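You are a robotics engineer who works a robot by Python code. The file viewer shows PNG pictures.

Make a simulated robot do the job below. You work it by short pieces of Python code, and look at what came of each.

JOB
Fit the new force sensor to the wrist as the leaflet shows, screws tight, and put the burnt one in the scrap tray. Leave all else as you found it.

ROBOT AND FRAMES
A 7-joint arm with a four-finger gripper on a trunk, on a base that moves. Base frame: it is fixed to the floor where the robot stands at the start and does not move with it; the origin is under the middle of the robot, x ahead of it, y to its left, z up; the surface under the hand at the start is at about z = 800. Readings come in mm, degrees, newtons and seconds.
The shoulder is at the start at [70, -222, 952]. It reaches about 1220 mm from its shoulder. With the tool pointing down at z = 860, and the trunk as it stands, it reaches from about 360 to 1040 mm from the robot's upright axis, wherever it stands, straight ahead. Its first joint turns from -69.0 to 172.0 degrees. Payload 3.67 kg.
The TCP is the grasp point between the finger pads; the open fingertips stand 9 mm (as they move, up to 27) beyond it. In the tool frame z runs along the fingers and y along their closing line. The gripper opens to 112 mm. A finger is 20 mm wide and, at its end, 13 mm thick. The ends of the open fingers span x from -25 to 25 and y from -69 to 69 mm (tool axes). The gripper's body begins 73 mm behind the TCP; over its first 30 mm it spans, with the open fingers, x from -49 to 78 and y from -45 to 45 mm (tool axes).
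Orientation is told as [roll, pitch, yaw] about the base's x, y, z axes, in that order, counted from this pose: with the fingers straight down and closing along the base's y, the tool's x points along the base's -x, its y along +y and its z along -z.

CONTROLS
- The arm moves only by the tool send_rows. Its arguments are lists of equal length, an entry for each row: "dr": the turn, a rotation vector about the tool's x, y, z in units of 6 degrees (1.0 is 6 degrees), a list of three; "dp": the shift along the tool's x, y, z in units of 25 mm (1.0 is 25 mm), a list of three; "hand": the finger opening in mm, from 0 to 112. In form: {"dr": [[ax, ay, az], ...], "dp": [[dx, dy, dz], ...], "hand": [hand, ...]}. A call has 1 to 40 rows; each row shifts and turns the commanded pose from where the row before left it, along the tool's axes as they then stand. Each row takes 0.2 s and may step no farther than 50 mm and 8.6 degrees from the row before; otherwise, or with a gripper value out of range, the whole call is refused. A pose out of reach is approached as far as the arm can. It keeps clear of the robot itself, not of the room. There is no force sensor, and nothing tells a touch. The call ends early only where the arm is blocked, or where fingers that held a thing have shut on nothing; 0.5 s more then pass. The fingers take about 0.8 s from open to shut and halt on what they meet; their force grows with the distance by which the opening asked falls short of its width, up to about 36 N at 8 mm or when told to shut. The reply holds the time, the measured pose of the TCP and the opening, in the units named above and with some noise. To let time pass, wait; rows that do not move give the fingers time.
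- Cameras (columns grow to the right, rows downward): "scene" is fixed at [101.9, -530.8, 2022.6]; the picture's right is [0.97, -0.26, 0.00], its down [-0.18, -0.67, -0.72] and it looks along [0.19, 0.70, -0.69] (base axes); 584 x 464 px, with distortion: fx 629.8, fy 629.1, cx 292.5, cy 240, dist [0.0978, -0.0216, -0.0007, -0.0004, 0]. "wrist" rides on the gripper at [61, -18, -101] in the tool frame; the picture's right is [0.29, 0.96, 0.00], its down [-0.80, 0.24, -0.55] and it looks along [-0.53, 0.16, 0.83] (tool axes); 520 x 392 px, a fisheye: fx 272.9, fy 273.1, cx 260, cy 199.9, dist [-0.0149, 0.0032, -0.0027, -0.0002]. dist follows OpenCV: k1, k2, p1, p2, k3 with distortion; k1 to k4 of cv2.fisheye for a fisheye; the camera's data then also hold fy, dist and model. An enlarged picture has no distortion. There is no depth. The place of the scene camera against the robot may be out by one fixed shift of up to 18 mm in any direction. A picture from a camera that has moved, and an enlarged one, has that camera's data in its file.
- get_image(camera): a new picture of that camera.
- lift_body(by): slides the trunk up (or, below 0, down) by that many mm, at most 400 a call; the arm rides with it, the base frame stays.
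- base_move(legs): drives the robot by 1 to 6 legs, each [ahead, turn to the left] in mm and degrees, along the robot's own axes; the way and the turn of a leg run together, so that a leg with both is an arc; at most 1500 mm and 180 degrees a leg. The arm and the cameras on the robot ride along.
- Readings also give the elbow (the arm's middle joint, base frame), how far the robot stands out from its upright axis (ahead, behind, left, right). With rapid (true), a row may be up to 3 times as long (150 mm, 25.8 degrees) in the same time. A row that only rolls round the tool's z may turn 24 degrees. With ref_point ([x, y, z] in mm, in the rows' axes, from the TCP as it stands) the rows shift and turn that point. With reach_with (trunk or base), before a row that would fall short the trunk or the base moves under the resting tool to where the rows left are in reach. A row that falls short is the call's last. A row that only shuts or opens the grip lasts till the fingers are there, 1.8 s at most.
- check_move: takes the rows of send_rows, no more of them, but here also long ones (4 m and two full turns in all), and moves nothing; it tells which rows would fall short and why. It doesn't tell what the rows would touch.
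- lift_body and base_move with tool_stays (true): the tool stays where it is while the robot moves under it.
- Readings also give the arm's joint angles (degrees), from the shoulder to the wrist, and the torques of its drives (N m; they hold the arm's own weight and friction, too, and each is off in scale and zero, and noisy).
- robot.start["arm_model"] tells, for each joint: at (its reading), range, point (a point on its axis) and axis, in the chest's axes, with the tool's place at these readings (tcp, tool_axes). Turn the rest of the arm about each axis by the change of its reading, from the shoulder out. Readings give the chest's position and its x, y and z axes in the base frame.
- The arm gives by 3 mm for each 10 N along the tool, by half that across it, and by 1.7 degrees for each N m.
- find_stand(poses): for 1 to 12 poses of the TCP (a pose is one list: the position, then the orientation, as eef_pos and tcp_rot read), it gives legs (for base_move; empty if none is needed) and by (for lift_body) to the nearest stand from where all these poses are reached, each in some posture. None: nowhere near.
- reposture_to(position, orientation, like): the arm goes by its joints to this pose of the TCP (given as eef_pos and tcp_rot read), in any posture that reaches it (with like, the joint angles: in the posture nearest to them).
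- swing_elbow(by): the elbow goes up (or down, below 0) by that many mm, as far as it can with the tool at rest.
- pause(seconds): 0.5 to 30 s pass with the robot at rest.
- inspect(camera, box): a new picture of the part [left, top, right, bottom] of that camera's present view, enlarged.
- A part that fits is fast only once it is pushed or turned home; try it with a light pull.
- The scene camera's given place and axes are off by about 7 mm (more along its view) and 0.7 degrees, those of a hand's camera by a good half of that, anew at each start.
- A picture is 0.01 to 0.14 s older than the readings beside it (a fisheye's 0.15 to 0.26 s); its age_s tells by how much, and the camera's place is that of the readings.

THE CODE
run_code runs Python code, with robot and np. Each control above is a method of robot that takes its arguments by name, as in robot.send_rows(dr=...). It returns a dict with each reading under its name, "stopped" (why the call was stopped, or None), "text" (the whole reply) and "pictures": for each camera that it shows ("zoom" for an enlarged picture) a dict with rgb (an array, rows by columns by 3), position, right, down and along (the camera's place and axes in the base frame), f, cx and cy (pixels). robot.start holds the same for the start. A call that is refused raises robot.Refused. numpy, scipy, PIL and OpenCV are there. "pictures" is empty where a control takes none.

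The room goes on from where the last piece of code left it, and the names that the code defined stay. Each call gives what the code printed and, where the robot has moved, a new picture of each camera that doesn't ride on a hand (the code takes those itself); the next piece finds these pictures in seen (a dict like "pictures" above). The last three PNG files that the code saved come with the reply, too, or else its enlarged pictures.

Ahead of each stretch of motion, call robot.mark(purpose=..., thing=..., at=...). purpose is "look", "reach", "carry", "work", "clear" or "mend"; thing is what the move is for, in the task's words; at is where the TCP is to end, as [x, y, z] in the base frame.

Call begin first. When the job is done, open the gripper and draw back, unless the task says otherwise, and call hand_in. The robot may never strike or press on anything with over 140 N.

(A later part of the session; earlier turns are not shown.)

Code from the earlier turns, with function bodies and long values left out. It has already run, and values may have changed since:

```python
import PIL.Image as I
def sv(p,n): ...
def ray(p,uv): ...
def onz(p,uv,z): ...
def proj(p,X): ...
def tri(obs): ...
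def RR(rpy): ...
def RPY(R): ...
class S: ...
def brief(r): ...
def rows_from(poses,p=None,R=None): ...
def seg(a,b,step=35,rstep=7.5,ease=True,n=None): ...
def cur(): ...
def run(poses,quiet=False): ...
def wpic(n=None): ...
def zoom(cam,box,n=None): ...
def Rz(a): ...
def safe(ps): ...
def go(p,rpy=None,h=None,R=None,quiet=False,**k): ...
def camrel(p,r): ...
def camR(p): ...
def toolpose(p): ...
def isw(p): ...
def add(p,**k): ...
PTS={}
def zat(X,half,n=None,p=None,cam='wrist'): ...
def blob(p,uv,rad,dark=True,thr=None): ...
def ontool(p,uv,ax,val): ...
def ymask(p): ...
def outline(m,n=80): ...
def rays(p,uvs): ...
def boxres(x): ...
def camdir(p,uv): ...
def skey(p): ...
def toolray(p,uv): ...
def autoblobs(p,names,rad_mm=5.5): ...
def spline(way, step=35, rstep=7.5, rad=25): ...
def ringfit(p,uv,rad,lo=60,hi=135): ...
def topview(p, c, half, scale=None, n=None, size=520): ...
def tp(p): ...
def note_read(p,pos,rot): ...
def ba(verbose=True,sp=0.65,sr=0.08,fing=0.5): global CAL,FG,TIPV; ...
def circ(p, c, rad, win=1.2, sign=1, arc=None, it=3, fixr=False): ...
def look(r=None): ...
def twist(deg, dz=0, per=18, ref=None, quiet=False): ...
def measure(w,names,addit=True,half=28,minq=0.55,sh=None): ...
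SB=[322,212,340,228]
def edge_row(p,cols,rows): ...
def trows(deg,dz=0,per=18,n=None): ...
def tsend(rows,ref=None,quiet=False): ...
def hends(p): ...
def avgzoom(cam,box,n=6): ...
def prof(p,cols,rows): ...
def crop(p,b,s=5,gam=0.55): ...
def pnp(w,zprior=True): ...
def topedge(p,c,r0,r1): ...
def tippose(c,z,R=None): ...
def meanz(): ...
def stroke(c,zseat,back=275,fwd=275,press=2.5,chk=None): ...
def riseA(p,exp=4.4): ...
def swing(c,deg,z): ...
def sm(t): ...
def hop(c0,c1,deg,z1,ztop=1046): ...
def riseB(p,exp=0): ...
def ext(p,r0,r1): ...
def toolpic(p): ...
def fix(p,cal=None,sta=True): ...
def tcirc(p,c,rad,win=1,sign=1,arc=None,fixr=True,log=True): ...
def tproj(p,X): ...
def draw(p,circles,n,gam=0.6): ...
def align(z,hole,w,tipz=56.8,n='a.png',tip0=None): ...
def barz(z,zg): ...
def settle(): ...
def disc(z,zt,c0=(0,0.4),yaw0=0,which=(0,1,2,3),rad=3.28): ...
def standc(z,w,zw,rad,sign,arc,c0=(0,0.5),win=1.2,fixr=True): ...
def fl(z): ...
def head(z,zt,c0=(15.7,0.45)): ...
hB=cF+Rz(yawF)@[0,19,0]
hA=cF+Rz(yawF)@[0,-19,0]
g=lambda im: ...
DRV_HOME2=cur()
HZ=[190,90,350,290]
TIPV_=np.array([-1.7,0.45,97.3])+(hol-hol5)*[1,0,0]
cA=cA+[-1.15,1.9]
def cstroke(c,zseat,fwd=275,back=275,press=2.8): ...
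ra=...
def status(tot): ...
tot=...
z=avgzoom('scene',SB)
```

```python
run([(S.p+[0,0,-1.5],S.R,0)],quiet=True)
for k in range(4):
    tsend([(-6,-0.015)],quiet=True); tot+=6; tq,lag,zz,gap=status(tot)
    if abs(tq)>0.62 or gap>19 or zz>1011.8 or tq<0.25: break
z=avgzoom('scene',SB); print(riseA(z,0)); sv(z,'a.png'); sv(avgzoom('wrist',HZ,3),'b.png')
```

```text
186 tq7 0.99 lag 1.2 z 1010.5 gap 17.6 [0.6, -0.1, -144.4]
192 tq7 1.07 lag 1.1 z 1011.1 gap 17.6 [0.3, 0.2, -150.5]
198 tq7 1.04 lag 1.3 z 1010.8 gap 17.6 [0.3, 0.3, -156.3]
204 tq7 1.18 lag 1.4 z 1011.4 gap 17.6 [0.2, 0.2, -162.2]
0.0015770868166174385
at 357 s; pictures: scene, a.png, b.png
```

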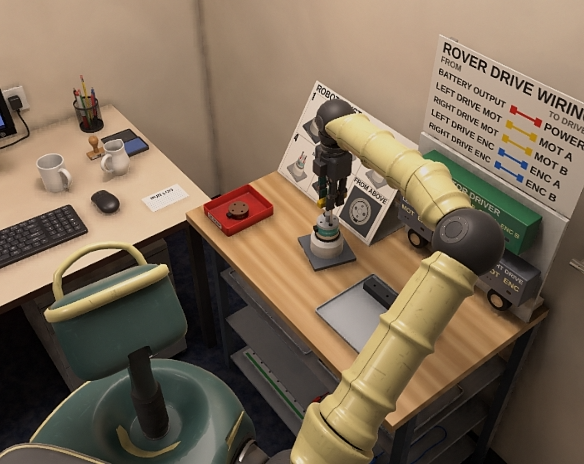

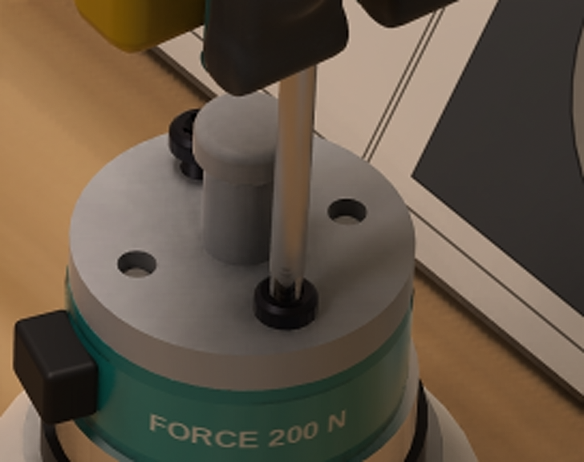

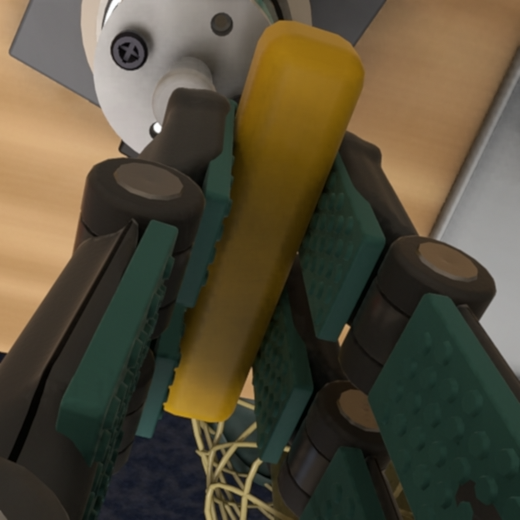

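```python
w=look(); zz=avgzoom('wrist',[196,78,252,128],4); m=measure(w,['f2'],addit=False); sh=m['f2'][1][0]-PTS['f2']
oB=circ(zz,hB+sh+[0,0,8.7],4.35,0.9,-1); print(oB[0]-sh-hB,oB[3]); imB=g(topview(zz,oB[0],6.5))
robot.mark(purpose='carry',thing='screwdriver to the second screw',at=[507,637,1015])
run([tippose(cA,1008,S.R@Rz(-2.5)),tippose(cA,1014,S.R@Rz(-2.5)),tippose(cA,1020,S.R@Rz(-2.5))],quiet=True)
cB=cA+(hB-hA)[:2]+[0,-0.3]
y0=RPY(S.R)[2]; hop(cA,cB,6.1-y0,1022)
w70=settle(); z70=avgzoom('wrist',[185,85,275,155],5); sv(z70,'b.png'); z70s=avgzoom('scene',SB); sv(z70s,'c.png'); print(riseA(z70s,0))
m=measure(w70,['f1'],addit=False); sh=m['f1'][1][0]-PTS['f1']
oA=circ(z70,hA+sh+[0,0,3.7],4.35,0.9,-1); print(oA[0]-sh-hA,oA[3]); I.fromarray(np.hstack([g(topview(z70,oA[0],6.5)),imB])).save('a.png')
t,R=tp(w70); dB_=hB+sh+[0,0,8.7]-(t+R@TIPV_); print(dB_)
```

```text
cam-pose [ 508.27  597.99 1011.16] [   0.36    0.15 -162.19] mean-cmd [-1.86 -2.84  8.51]
f2 [ 0.11 -2.7   0.  ] 3.31 1.0 True
[0.68 1.32 8.7 ] 1.0
t 362.2 pos [505.7, 636.0, 1021.8] rot [0.1, -0.3, 6.4] gap 17.6 stop None 
  q [117.2, 25.6, 81.0, 80.0, 113.2, 97.1, -77.3] 
  tq [50.47, -3.27, 17.13, -6.64, -0.3, -0.51, 0.58] elbow [627.0, 177.4, 1169.2] cmd [ 507.2   638.62 1022.  ] [0.  0.  6.1]
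pose [ 505.71  635.62 1021.64] [ 0.19 -0.28  6.33] -cmd [-1.49 -2.99 -0.36] spread [0.14 0.43 0.16]
-0.021284445300203635
f1 [ 0.97 -0.26  0.  ] 3.3 1.0 True
[0.09 0.29 3.7 ] 1.0
[ 1.48 -0.73 -4.2 ]
at 363 s; pictures: scene, b.png, c.png, a.png
```

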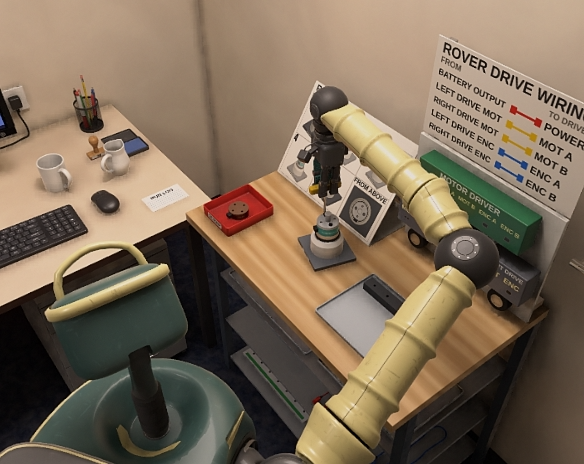

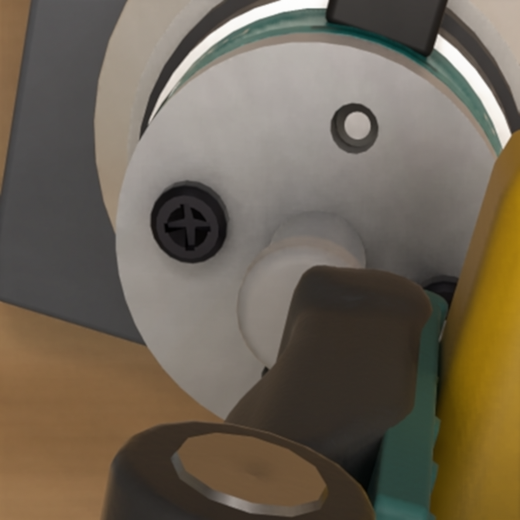

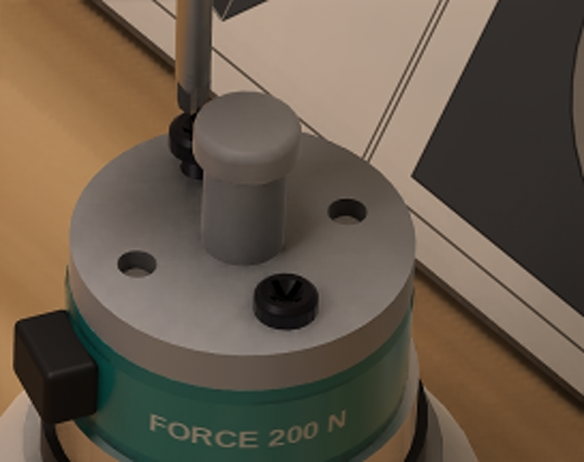

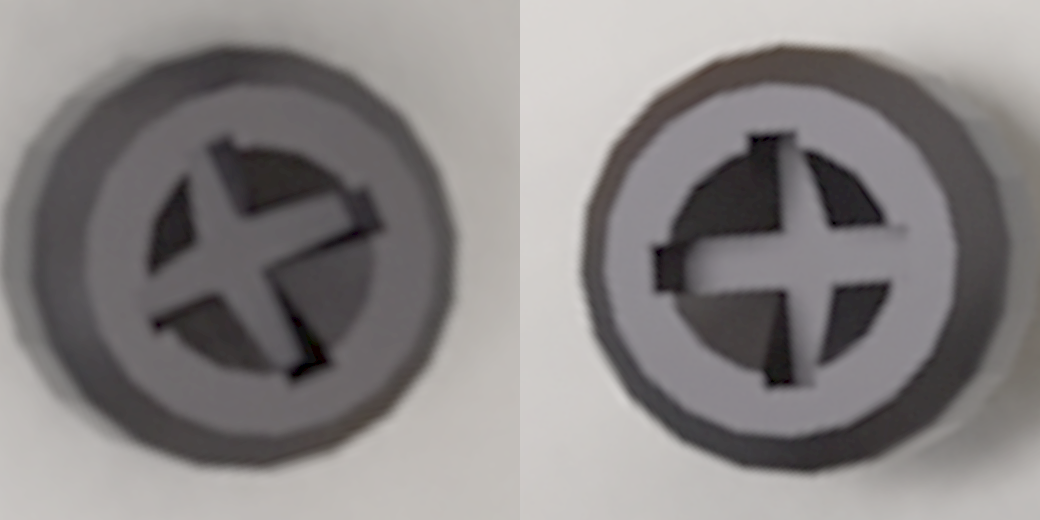

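```python
robot.mark(purpose='work',thing='second screw: tighten',at=[507,636,1010])
cB=cB+[1.3,-0.2]; R1=RR([0,0,4.5])
run([tippose(cB,z,R1) for z in (1021,1019,1016.5,1014,1012.3)]); zz=meanz(); print(zz)
if zz<1016.8:
    tsend([(-6,0),(-9,0)]+trows(-235,-0.7,per=18))
z=avgzoom('scene',SB); rb=riseB(z,4.4); print(rb); sv(z,'a.png')
```

```text
t 363.8 pos [507.6, 636.7, 1015.0] rot [0.3, -0.1, 4.8] gap 17.6 stop None 
  q [117.0, 25.9, 80.6, 80.5, 113.1, 96.5, -75.7] 
  tq [44.75, -3.46, 12.67, -5.37, -0.3, -0.35, 0.52] elbow [627.6, 176.2, 1164.9] cmd [ 508.49  638.41 1012.3 ] [0.  0.  4.5]
1014.8673175366758
t 367.4 pos [507.0, 637.9, 1015.1] rot [0.4, 0.1, 114.7] gap 17.6 stop None 
  q [138.3, 14.6, 43.1, 79.7, 143.0, 77.3, 158.7] 
  tq [41.77, -0.08, 7.25, -12.8, -0.97, -0.94, 0.4] elbow [515.8, 165.2, 1312.0] cmd [ 508.48  639.27 1011.6 ] [  0.    0.  114.5]
4.325341242349958
at 367 s; pictures: scene, a.png
```

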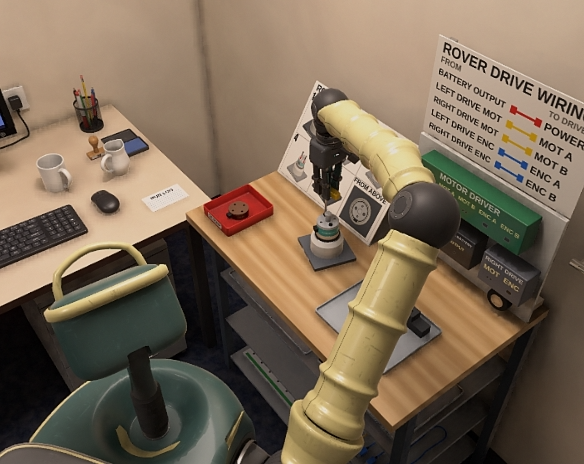

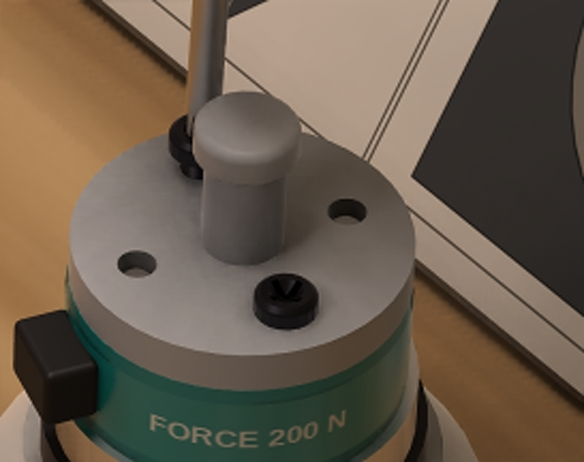

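```python
cB=cB+[-0.7,0]
for k in range(5):
    cstroke(cB,1010.5+rb)
    z=avgzoom('scene',SB); v=riseB(z,rb-0.7); print('rise',v,'j7',S.last['joint angles'][6]); d=rb-v; rb=v
    if d<0.4 or d>1.15: break
sv(z,'a.png')
```

```text
seat -0.44 [0.0, 0.0, 29.3] [507.4, 636.8, 1014.5]
 end [505.8, 636.8, 1014.6] [-0.3, -0.4, 114.9] tq7 0.48
rise 3.618517629585806 j7 159.6
seat 0.48 [0.0, -0.2, 29.5] [506.3, 637.4, 1014.7]
 end [506.3, 635.7, 1013.6] [-0.4, -0.1, 114.5] tq7 0.41
rise 2.8507722478347817 j7 160.6
seat -0.57 [0.0, -0.1, 29.3] [506.0, 636.5, 1013.4]
 end [506.9, 636.4, 1012.6] [-0.1, -0.3, 114.2] tq7 0.47
rise 2.0011591030583844 j7 161.2
seat 0.18 [0.1, -0.2, 29.4] [506.9, 636.2, 1012.7]
 end [505.9, 637.3, 1011.0] [-0.3, -0.1, 114.6] tq7 0.45
rise 1.268809662772677 j7 161.8
seat 0.13 [0.2, -0.3, 29.3] [505.9, 636.4, 1012.5]
 end [507.7, 636.4, 1010.9] [-0.2, -0.6, 114.6] tq7 0.44
rise 0.505355199333444 j7 161.9
at 410 s; pictures: scene, a.png
```

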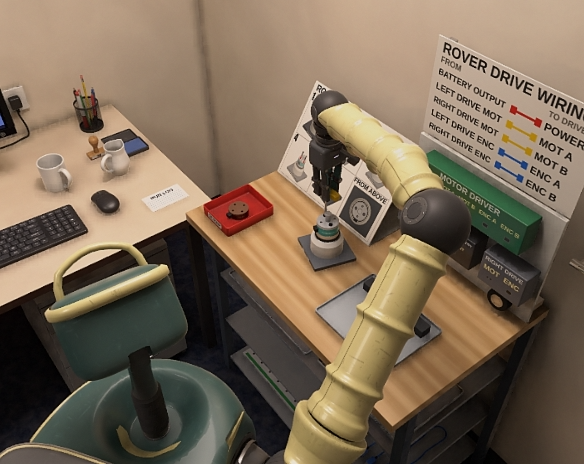

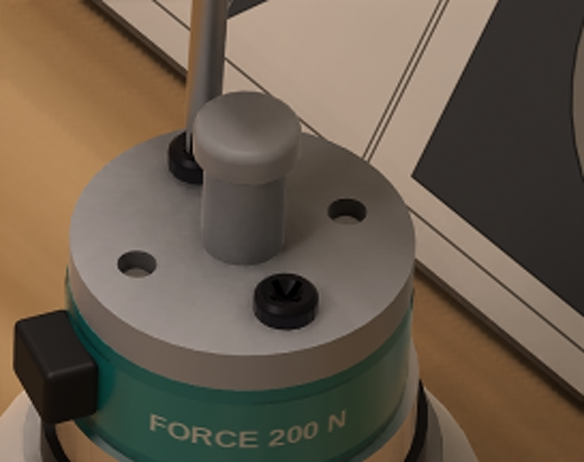

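```python
cstroke(cB,1011.0,fwd=220,press=7.5); tot=220; status(tot)
for k in range(6):
    tsend([(-5,-0.015),(-5,-0.015)],quiet=True); tot+=10; tq,lag,zz,gap=status(tot)
    if tq>0.85 or gap>19 or zz>1012 or S.last['joint angles'][6]>160: break
print(S.last['joint angles'])
z=avgzoom('scene',SB); print(riseB(z,0),riseA(z,0)); sv(z,'a.png'); sv(avgzoom('wrist',HZ,3),'b.png')
```

```text
seat 0.47 [0.5, -0.5, 29.2] [507.4, 636.1, 1011.8]
 end [503.4, 636.4, 1010.6] [-0.2, 0.3, 169.9] tq7 0.66
220 tq7 0.66 lag 0.4 z 1010.5 gap 17.6 [-0.2, 0.3, 169.9]
230 tq7 0.67 lag 0.6 z 1009.9 gap 17.6 [-0.1, 0.0, 160.1]
240 tq7 0.8 lag 0.6 z 1010.1 gap 17.6 [-0.2, 0.0, 150.1]
250 tq7 0.98 lag 1.1 z 1010.2 gap 17.6 [-0.4, -0.1, 140.6]
260 tq7 1.11 lag 1.2 z 1009.7 gap 17.6 [-0.4, -0.2, 130.7]
270 tq7 1.18 lag 1.3 z 1009.9 gap 17.6 [0.0, -0.1, 120.8]
280 tq7 1.29 lag 1.4 z 1010.4 gap 17.6 [0.1, -0.3, 110.9]
[135.4, 17.5, 48.8, 80.3, 137.2, 79.2, 166.1]
-0.04034179402686311 -0.019860949064496796
at 423 s; pictures: scene, a.png, b.png
```

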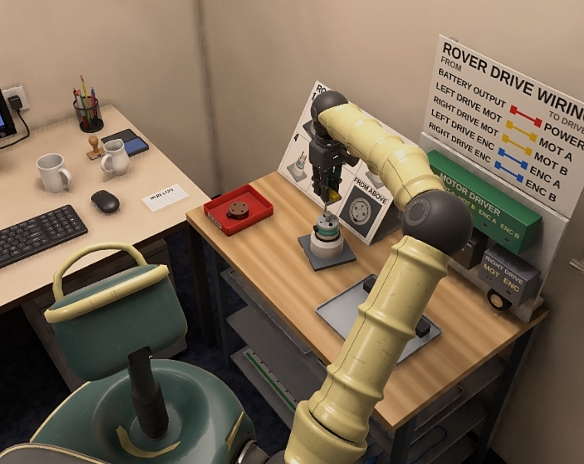

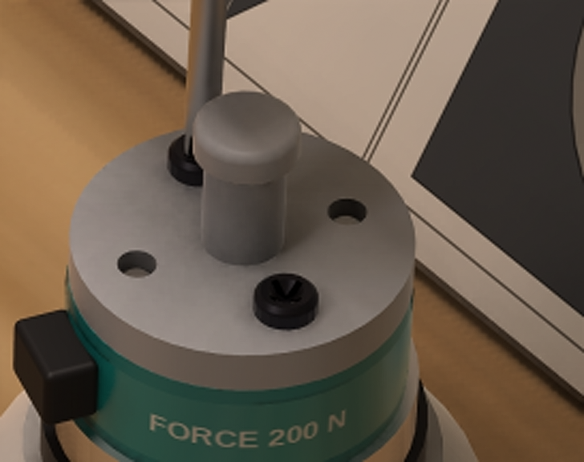

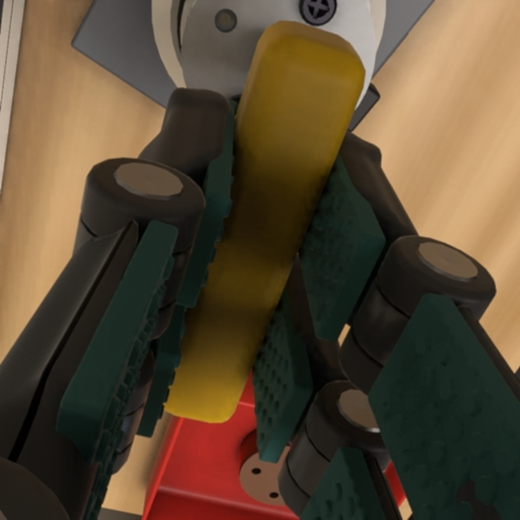

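```python
tsend([(-4,0)],quiet=True); tot+=4; status(tot)
robot.mark(purpose='carry',thing='screwdriver to the first screw',at=[509.6,598.3,1011])
Rr=S.R@Rz(-3)
run([tippose(cB,1008,Rr),tippose(cB,1014,Rr),tippose(cB,1020,Rr)],quiet=True)
y0=RPY(S.R)[2]-360; print(y0)
cA2=cA+[0.4,-0.6]
hop(cB,cA2,-65.6-y0,1017)
w72=settle(); z72s=avgzoom('scene',SB); sv(z72s,'c.png'); print(riseB(z72s,0))
PTS['sB']=hB+[0,0,3.7]; m=measure(w72,['f1','sB'],addit=False); sh=np.mean([m[n][1][0]-PTS[n] for n in m],0)
t,R=tp(w72); dA_=hA+[0.1,0.2,0]+sh+[0,0,3.7]-(t+R@TIPV_); print(dA_)
I.fromarray(g(topview(m['sB'][0],m['sB'][1][0],6.5))).save('a.png')
```

```text
284 tq7 1.37 lag 1.7 z 1010.4 gap 18.4 [-0.1, -0.2, 107.2]
-251.49999999999977
t 429.4 pos [510.7, 599.0, 1015.6] rot [0.1, 0.2, -65.7] gap 17.8 stop None 
  q [120.1, 29.5, 77.7, 86.2, 115.5, 94.7, -4.2] 
  tq [49.08, -3.72, 16.67, -7.87, -0.34, -0.51, 0.54] elbow [640.0, 137.3, 1180.3] cmd [ 510.28  600.44 1017.  ] [  0.    0.  -65.6]
pose [ 510.43  598.88 1015.39] [  0.13   0.2  -65.73] -cmd [ 0.15 -1.56 -1.61] spread [0.23 0.09 0.45]
-0.020660546006821604
f1 [1.44 0.18 0.  ] 3.28 1.0 True
sB [1.46 0.38 0.  ] 4.34 1.0 True
[ 0.4  -1.16 -2.95]
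at 430 s; pictures: scene, c.png, a.png
```

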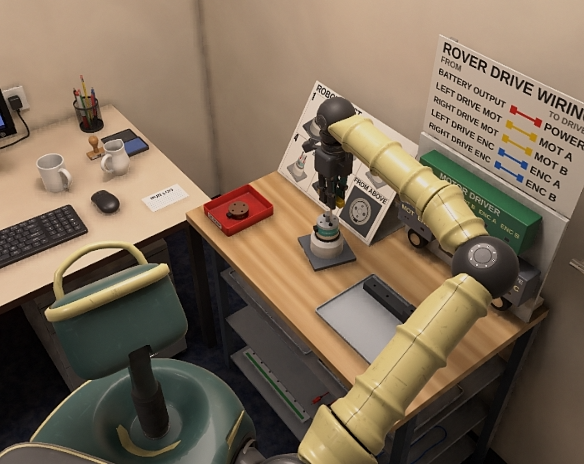

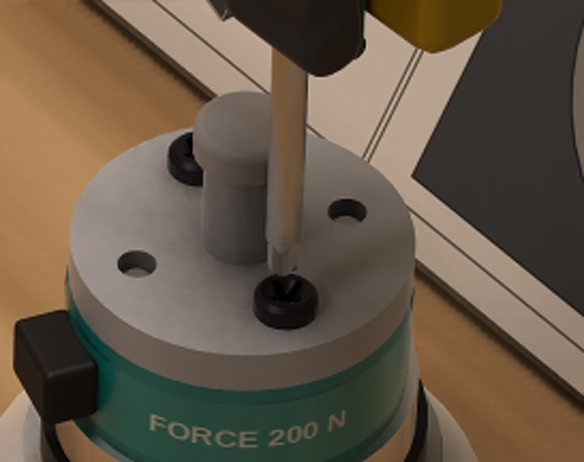

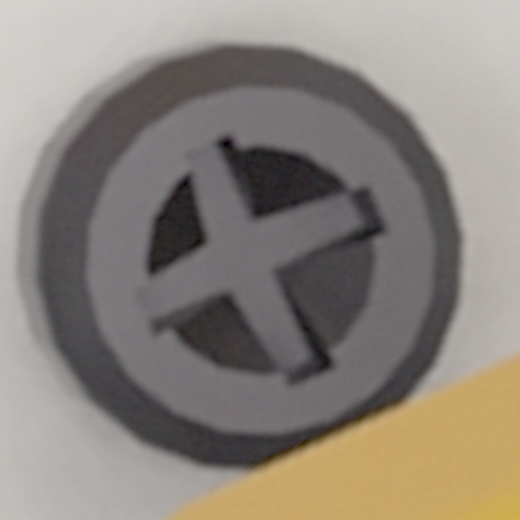

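```python
robot.mark(purpose='work',thing='first screw: final tightening',at=[510,598,1010])
cA2=cA2+[0.4,-1.0]
run([tippose(cA2,z) for z in (1016,1014,1011,1007,1003.5)],quiet=True); tot=0; tq,lag,zz,gap=status(0)
if zz<1011.6:
    for k in range(5):
        d=(12,5,4,3,3)[k]; tsend(trows(-d,per=4.1),quiet=True); tot+=d; tq,lag,zz,gap=status(tot)
        if tq>0.8 or gap>18.15 or zz>1012: break
z=avgzoom('scene',SB); print(riseB(z,0),riseA(z,0)); sv(z,'a.png'); sv(avgzoom('wrist',HZ,3),'b.png')
```

```text
0 tq7 0.46 lag -0.3 z 1009.9 gap 17.8 [0.5, 0.2, -65.9]
12 tq7 1.28 lag 1.6 z 1010.4 gap 17.8 [0.3, 0.2, -76.0]
17 tq7 1.22 lag 1.6 z 1009.3 gap 17.8 [0.4, 0.1, -81.0]
21 tq7 1.3 lag 1.3 z 1009.3 gap 18.5 [0.1, 0.0, -85.3]
-0.034298820224471074 0.018859728718488414
at 434 s; pictures: scene, a.png, b.png
```

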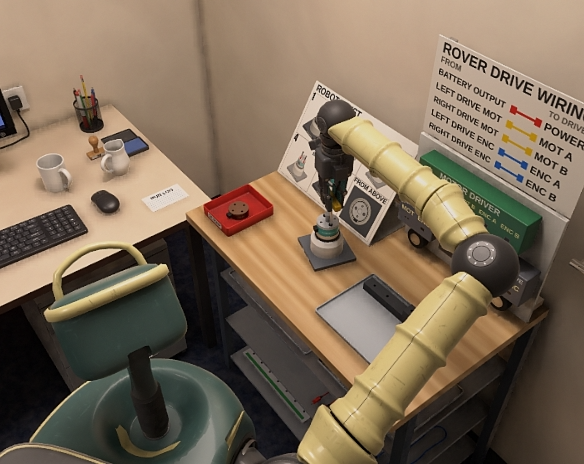

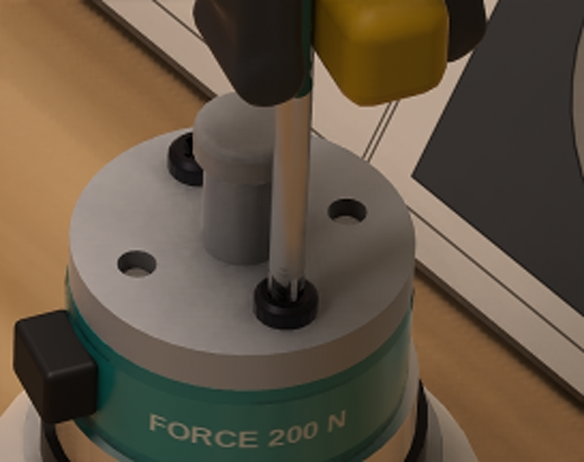

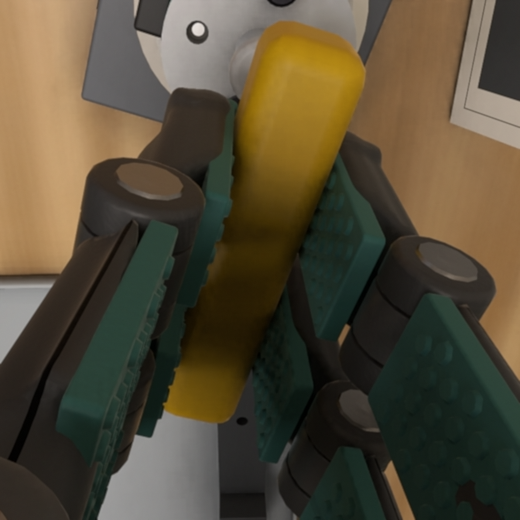

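```python
robot.mark(purpose='carry',thing='screwdriver back to its holder',at=list(map(float,DRV_HOME2[0])))
Rr=S.R@Rz(-3.5); ps=[tippose(cA2,1008,Rr),tippose(cA2,1014,Rr),tippose(cA2,1022,Rr)]
c_=cur(); S.p,S.R=ps[-1][0],Rr; ph=DRV_HOME2[0]+[-0.3,0,0]; ph[2]=950
ps+=spline([(S.p+[6,-25,10],RR([0,0,-81]),0),(ph+[-8,20,55],DRV_HOME2[1],0),(ph+[0,0,22],DRV_HOME2[1],0),(ph,DRV_HOME2[1],0)],step=26,rad=20); S.p,S.R=c_[:2]
r=run(safe(ps))
w74=settle(); m=measure(w74,['h2'],addit=False,minq=0.3); sh=m['h2'][1][0]-PTS['h2']
t,R=tp(w74); dD=PTS['dh']+sh-(t+R@TIPV_); print(dD)
z74s=avgzoom('scene',[398,298,426,322],4); print(proj(fix(z74s),[PTS['dh']-dD,PTS['dh'],PTS['dh']+[0,0,-dD[2]]])); I.fromarray(crop(z74s,(220,140,380,290),3)).save('a.png')
sv(avgzoom('scene',[292,205,364,275],3),'b.png')
```

```text
t 438.2 pos [624.8, 322.9, 949.7] rot [0.0, 0.0, -67.4] gap 18.1 stop None 
  q [124.8, 63.2, 74.0, 114.4, 110.1, 97.7, -7.1] 
  tq [32.81, -16.09, 16.39, -5.94, -0.38, -0.61, 0.52] elbow [720.3, -139.7, 1093.6] cmd [625.33 326.55 950.  ] [  0.    0.  -67.3]
pose [624.63 322.99 949.24] [  0.06  -0.02 -67.42] -cmd [-0.7  -3.55 -0.76] spread [0.12 0.07 0.56]
h2 [-0.9  -1.99  0.  ] 3.57 0.96 True
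[ 1.78  1.25 -5.01]
[[285.44 229.39]
 [288.87 241.83]
 [293.05 220.93]]
at 439 s; pictures: scene, a.png, b.png
```

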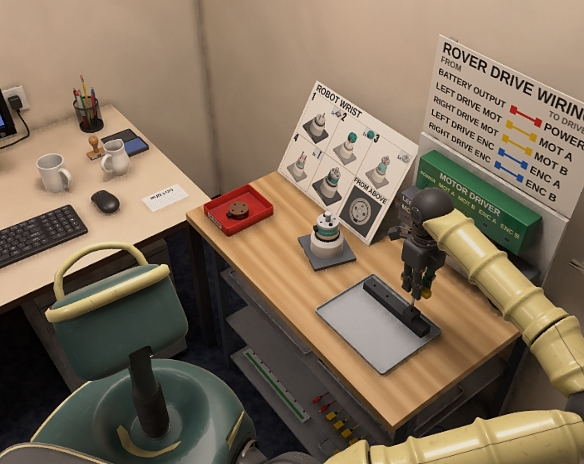

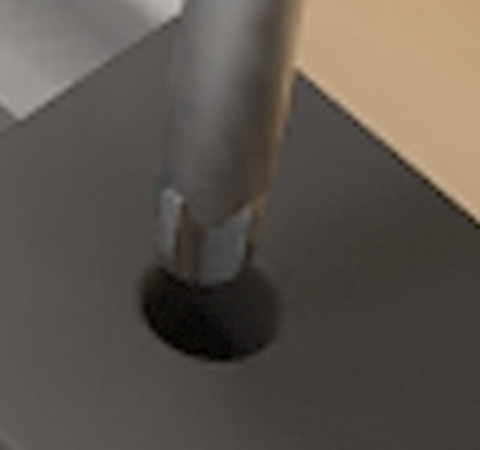

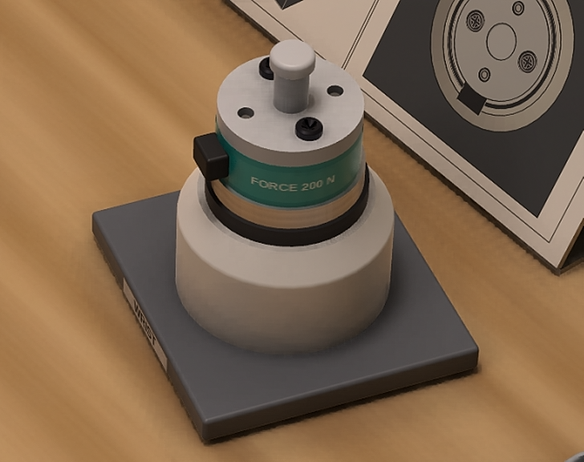

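```python
p0=S.p+[1.65,1.5,0]
r=run([(p0+[0,0,-d],S.R,0) for d in (0.7,2,4.5,8,12)]); e=meanz()-S.p[2]; print(e)
if e<1.8:
    r=run(seg(cur(),([p0[0],p0[1],901.5],S.R,0),step=12)); e=meanz(); print(e)
    if e<903.5:
        robot.mark(purpose='clear',thing='screwdriver',at=[545,325,1010])
        run([(S.p,S.R,34)],quiet=True)
        ps=spline([(S.p+[0,0,60],S.R,36),([545,325,1010],S.R,100)],step=30,rad=22)
        r=run(safe(ps))
sv(avgzoom('scene',[300,205,356,255],3),'a.png'); zoom('scene',[190,150,470,390],'b.png'); wpic('c.png')
z=avgzoom('scene',SB); print(riseB(z,0),riseA(z,0))
```

```text
t 440.1 pos [626.2, 325.4, 937.5] rot [0.3, -0.2, -67.4] gap 18.1 stop None 
  q [124.2, 63.2, 73.4, 114.8, 109.3, 96.9, -7.0] 
  tq [33.46, -16.52, 16.63, -5.73, 0.06, -0.81, 0.49] elbow [719.1, -142.2, 1094.1] cmd [626.98 328.05 938.  ] [  0.    0.  -67.3]
-0.027353918986023018
t 441.2 pos [625.5, 325.8, 902.0] rot [0.4, -0.2, -67.4] gap 18.1 stop None 
  q [122.5, 64.0, 71.7, 116.5, 106.9, 94.1, -6.7] 
  tq [31.32, -16.51, 16.22, -3.62, 0.4, -0.92, 0.46] elbow [721.8, -143.8, 1079.6] cmd [626.98 328.05 901.5 ] [  0.    0.  -67.3]
902.5015244973702
t 443.6 pos [544.6, 321.3, 1009.6] rot [0.4, -0.1, -67.4] gap 99.8 stop None 
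  q [129.7, 58.8, 77.0, 118.1, 117.4, 99.4, 1.7] 
  tq [31.02, -16.23, 14.92, -8.47, -0.23, -0.58, 0.47] elbow [704.3, -119.1, 1138.2] cmd [ 545.  325. 1010.] [  0.    0.  -67.3]
-0.029978108574986194 -0.033745281801444635
at 444 s; pictures: scene, a.png, b.png, c.png
```

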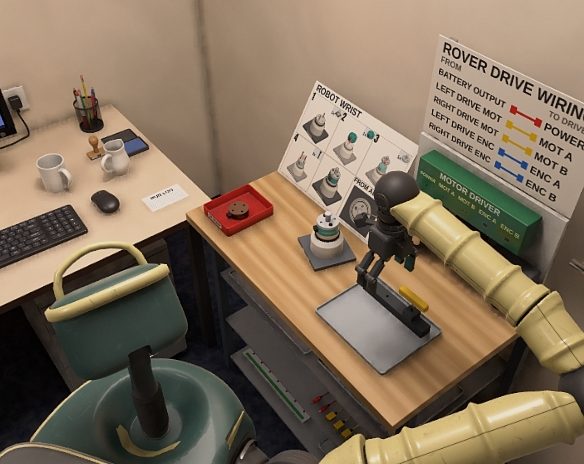

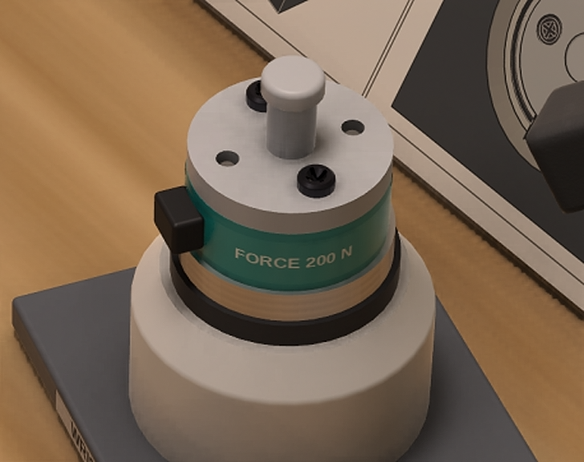

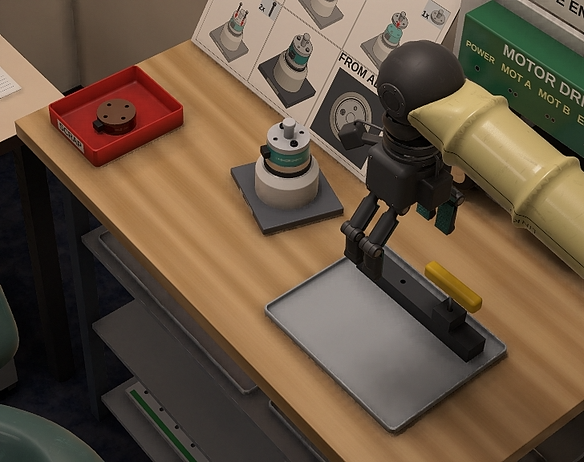

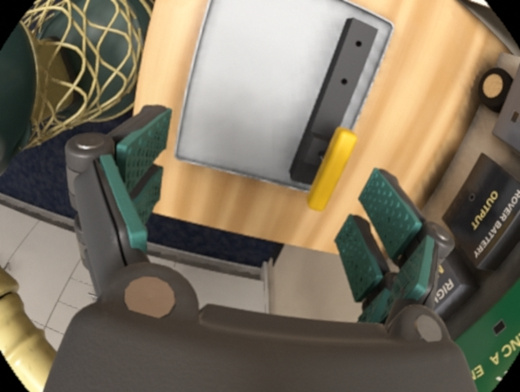

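Request:
hand_in()

```text
Handed in.
```

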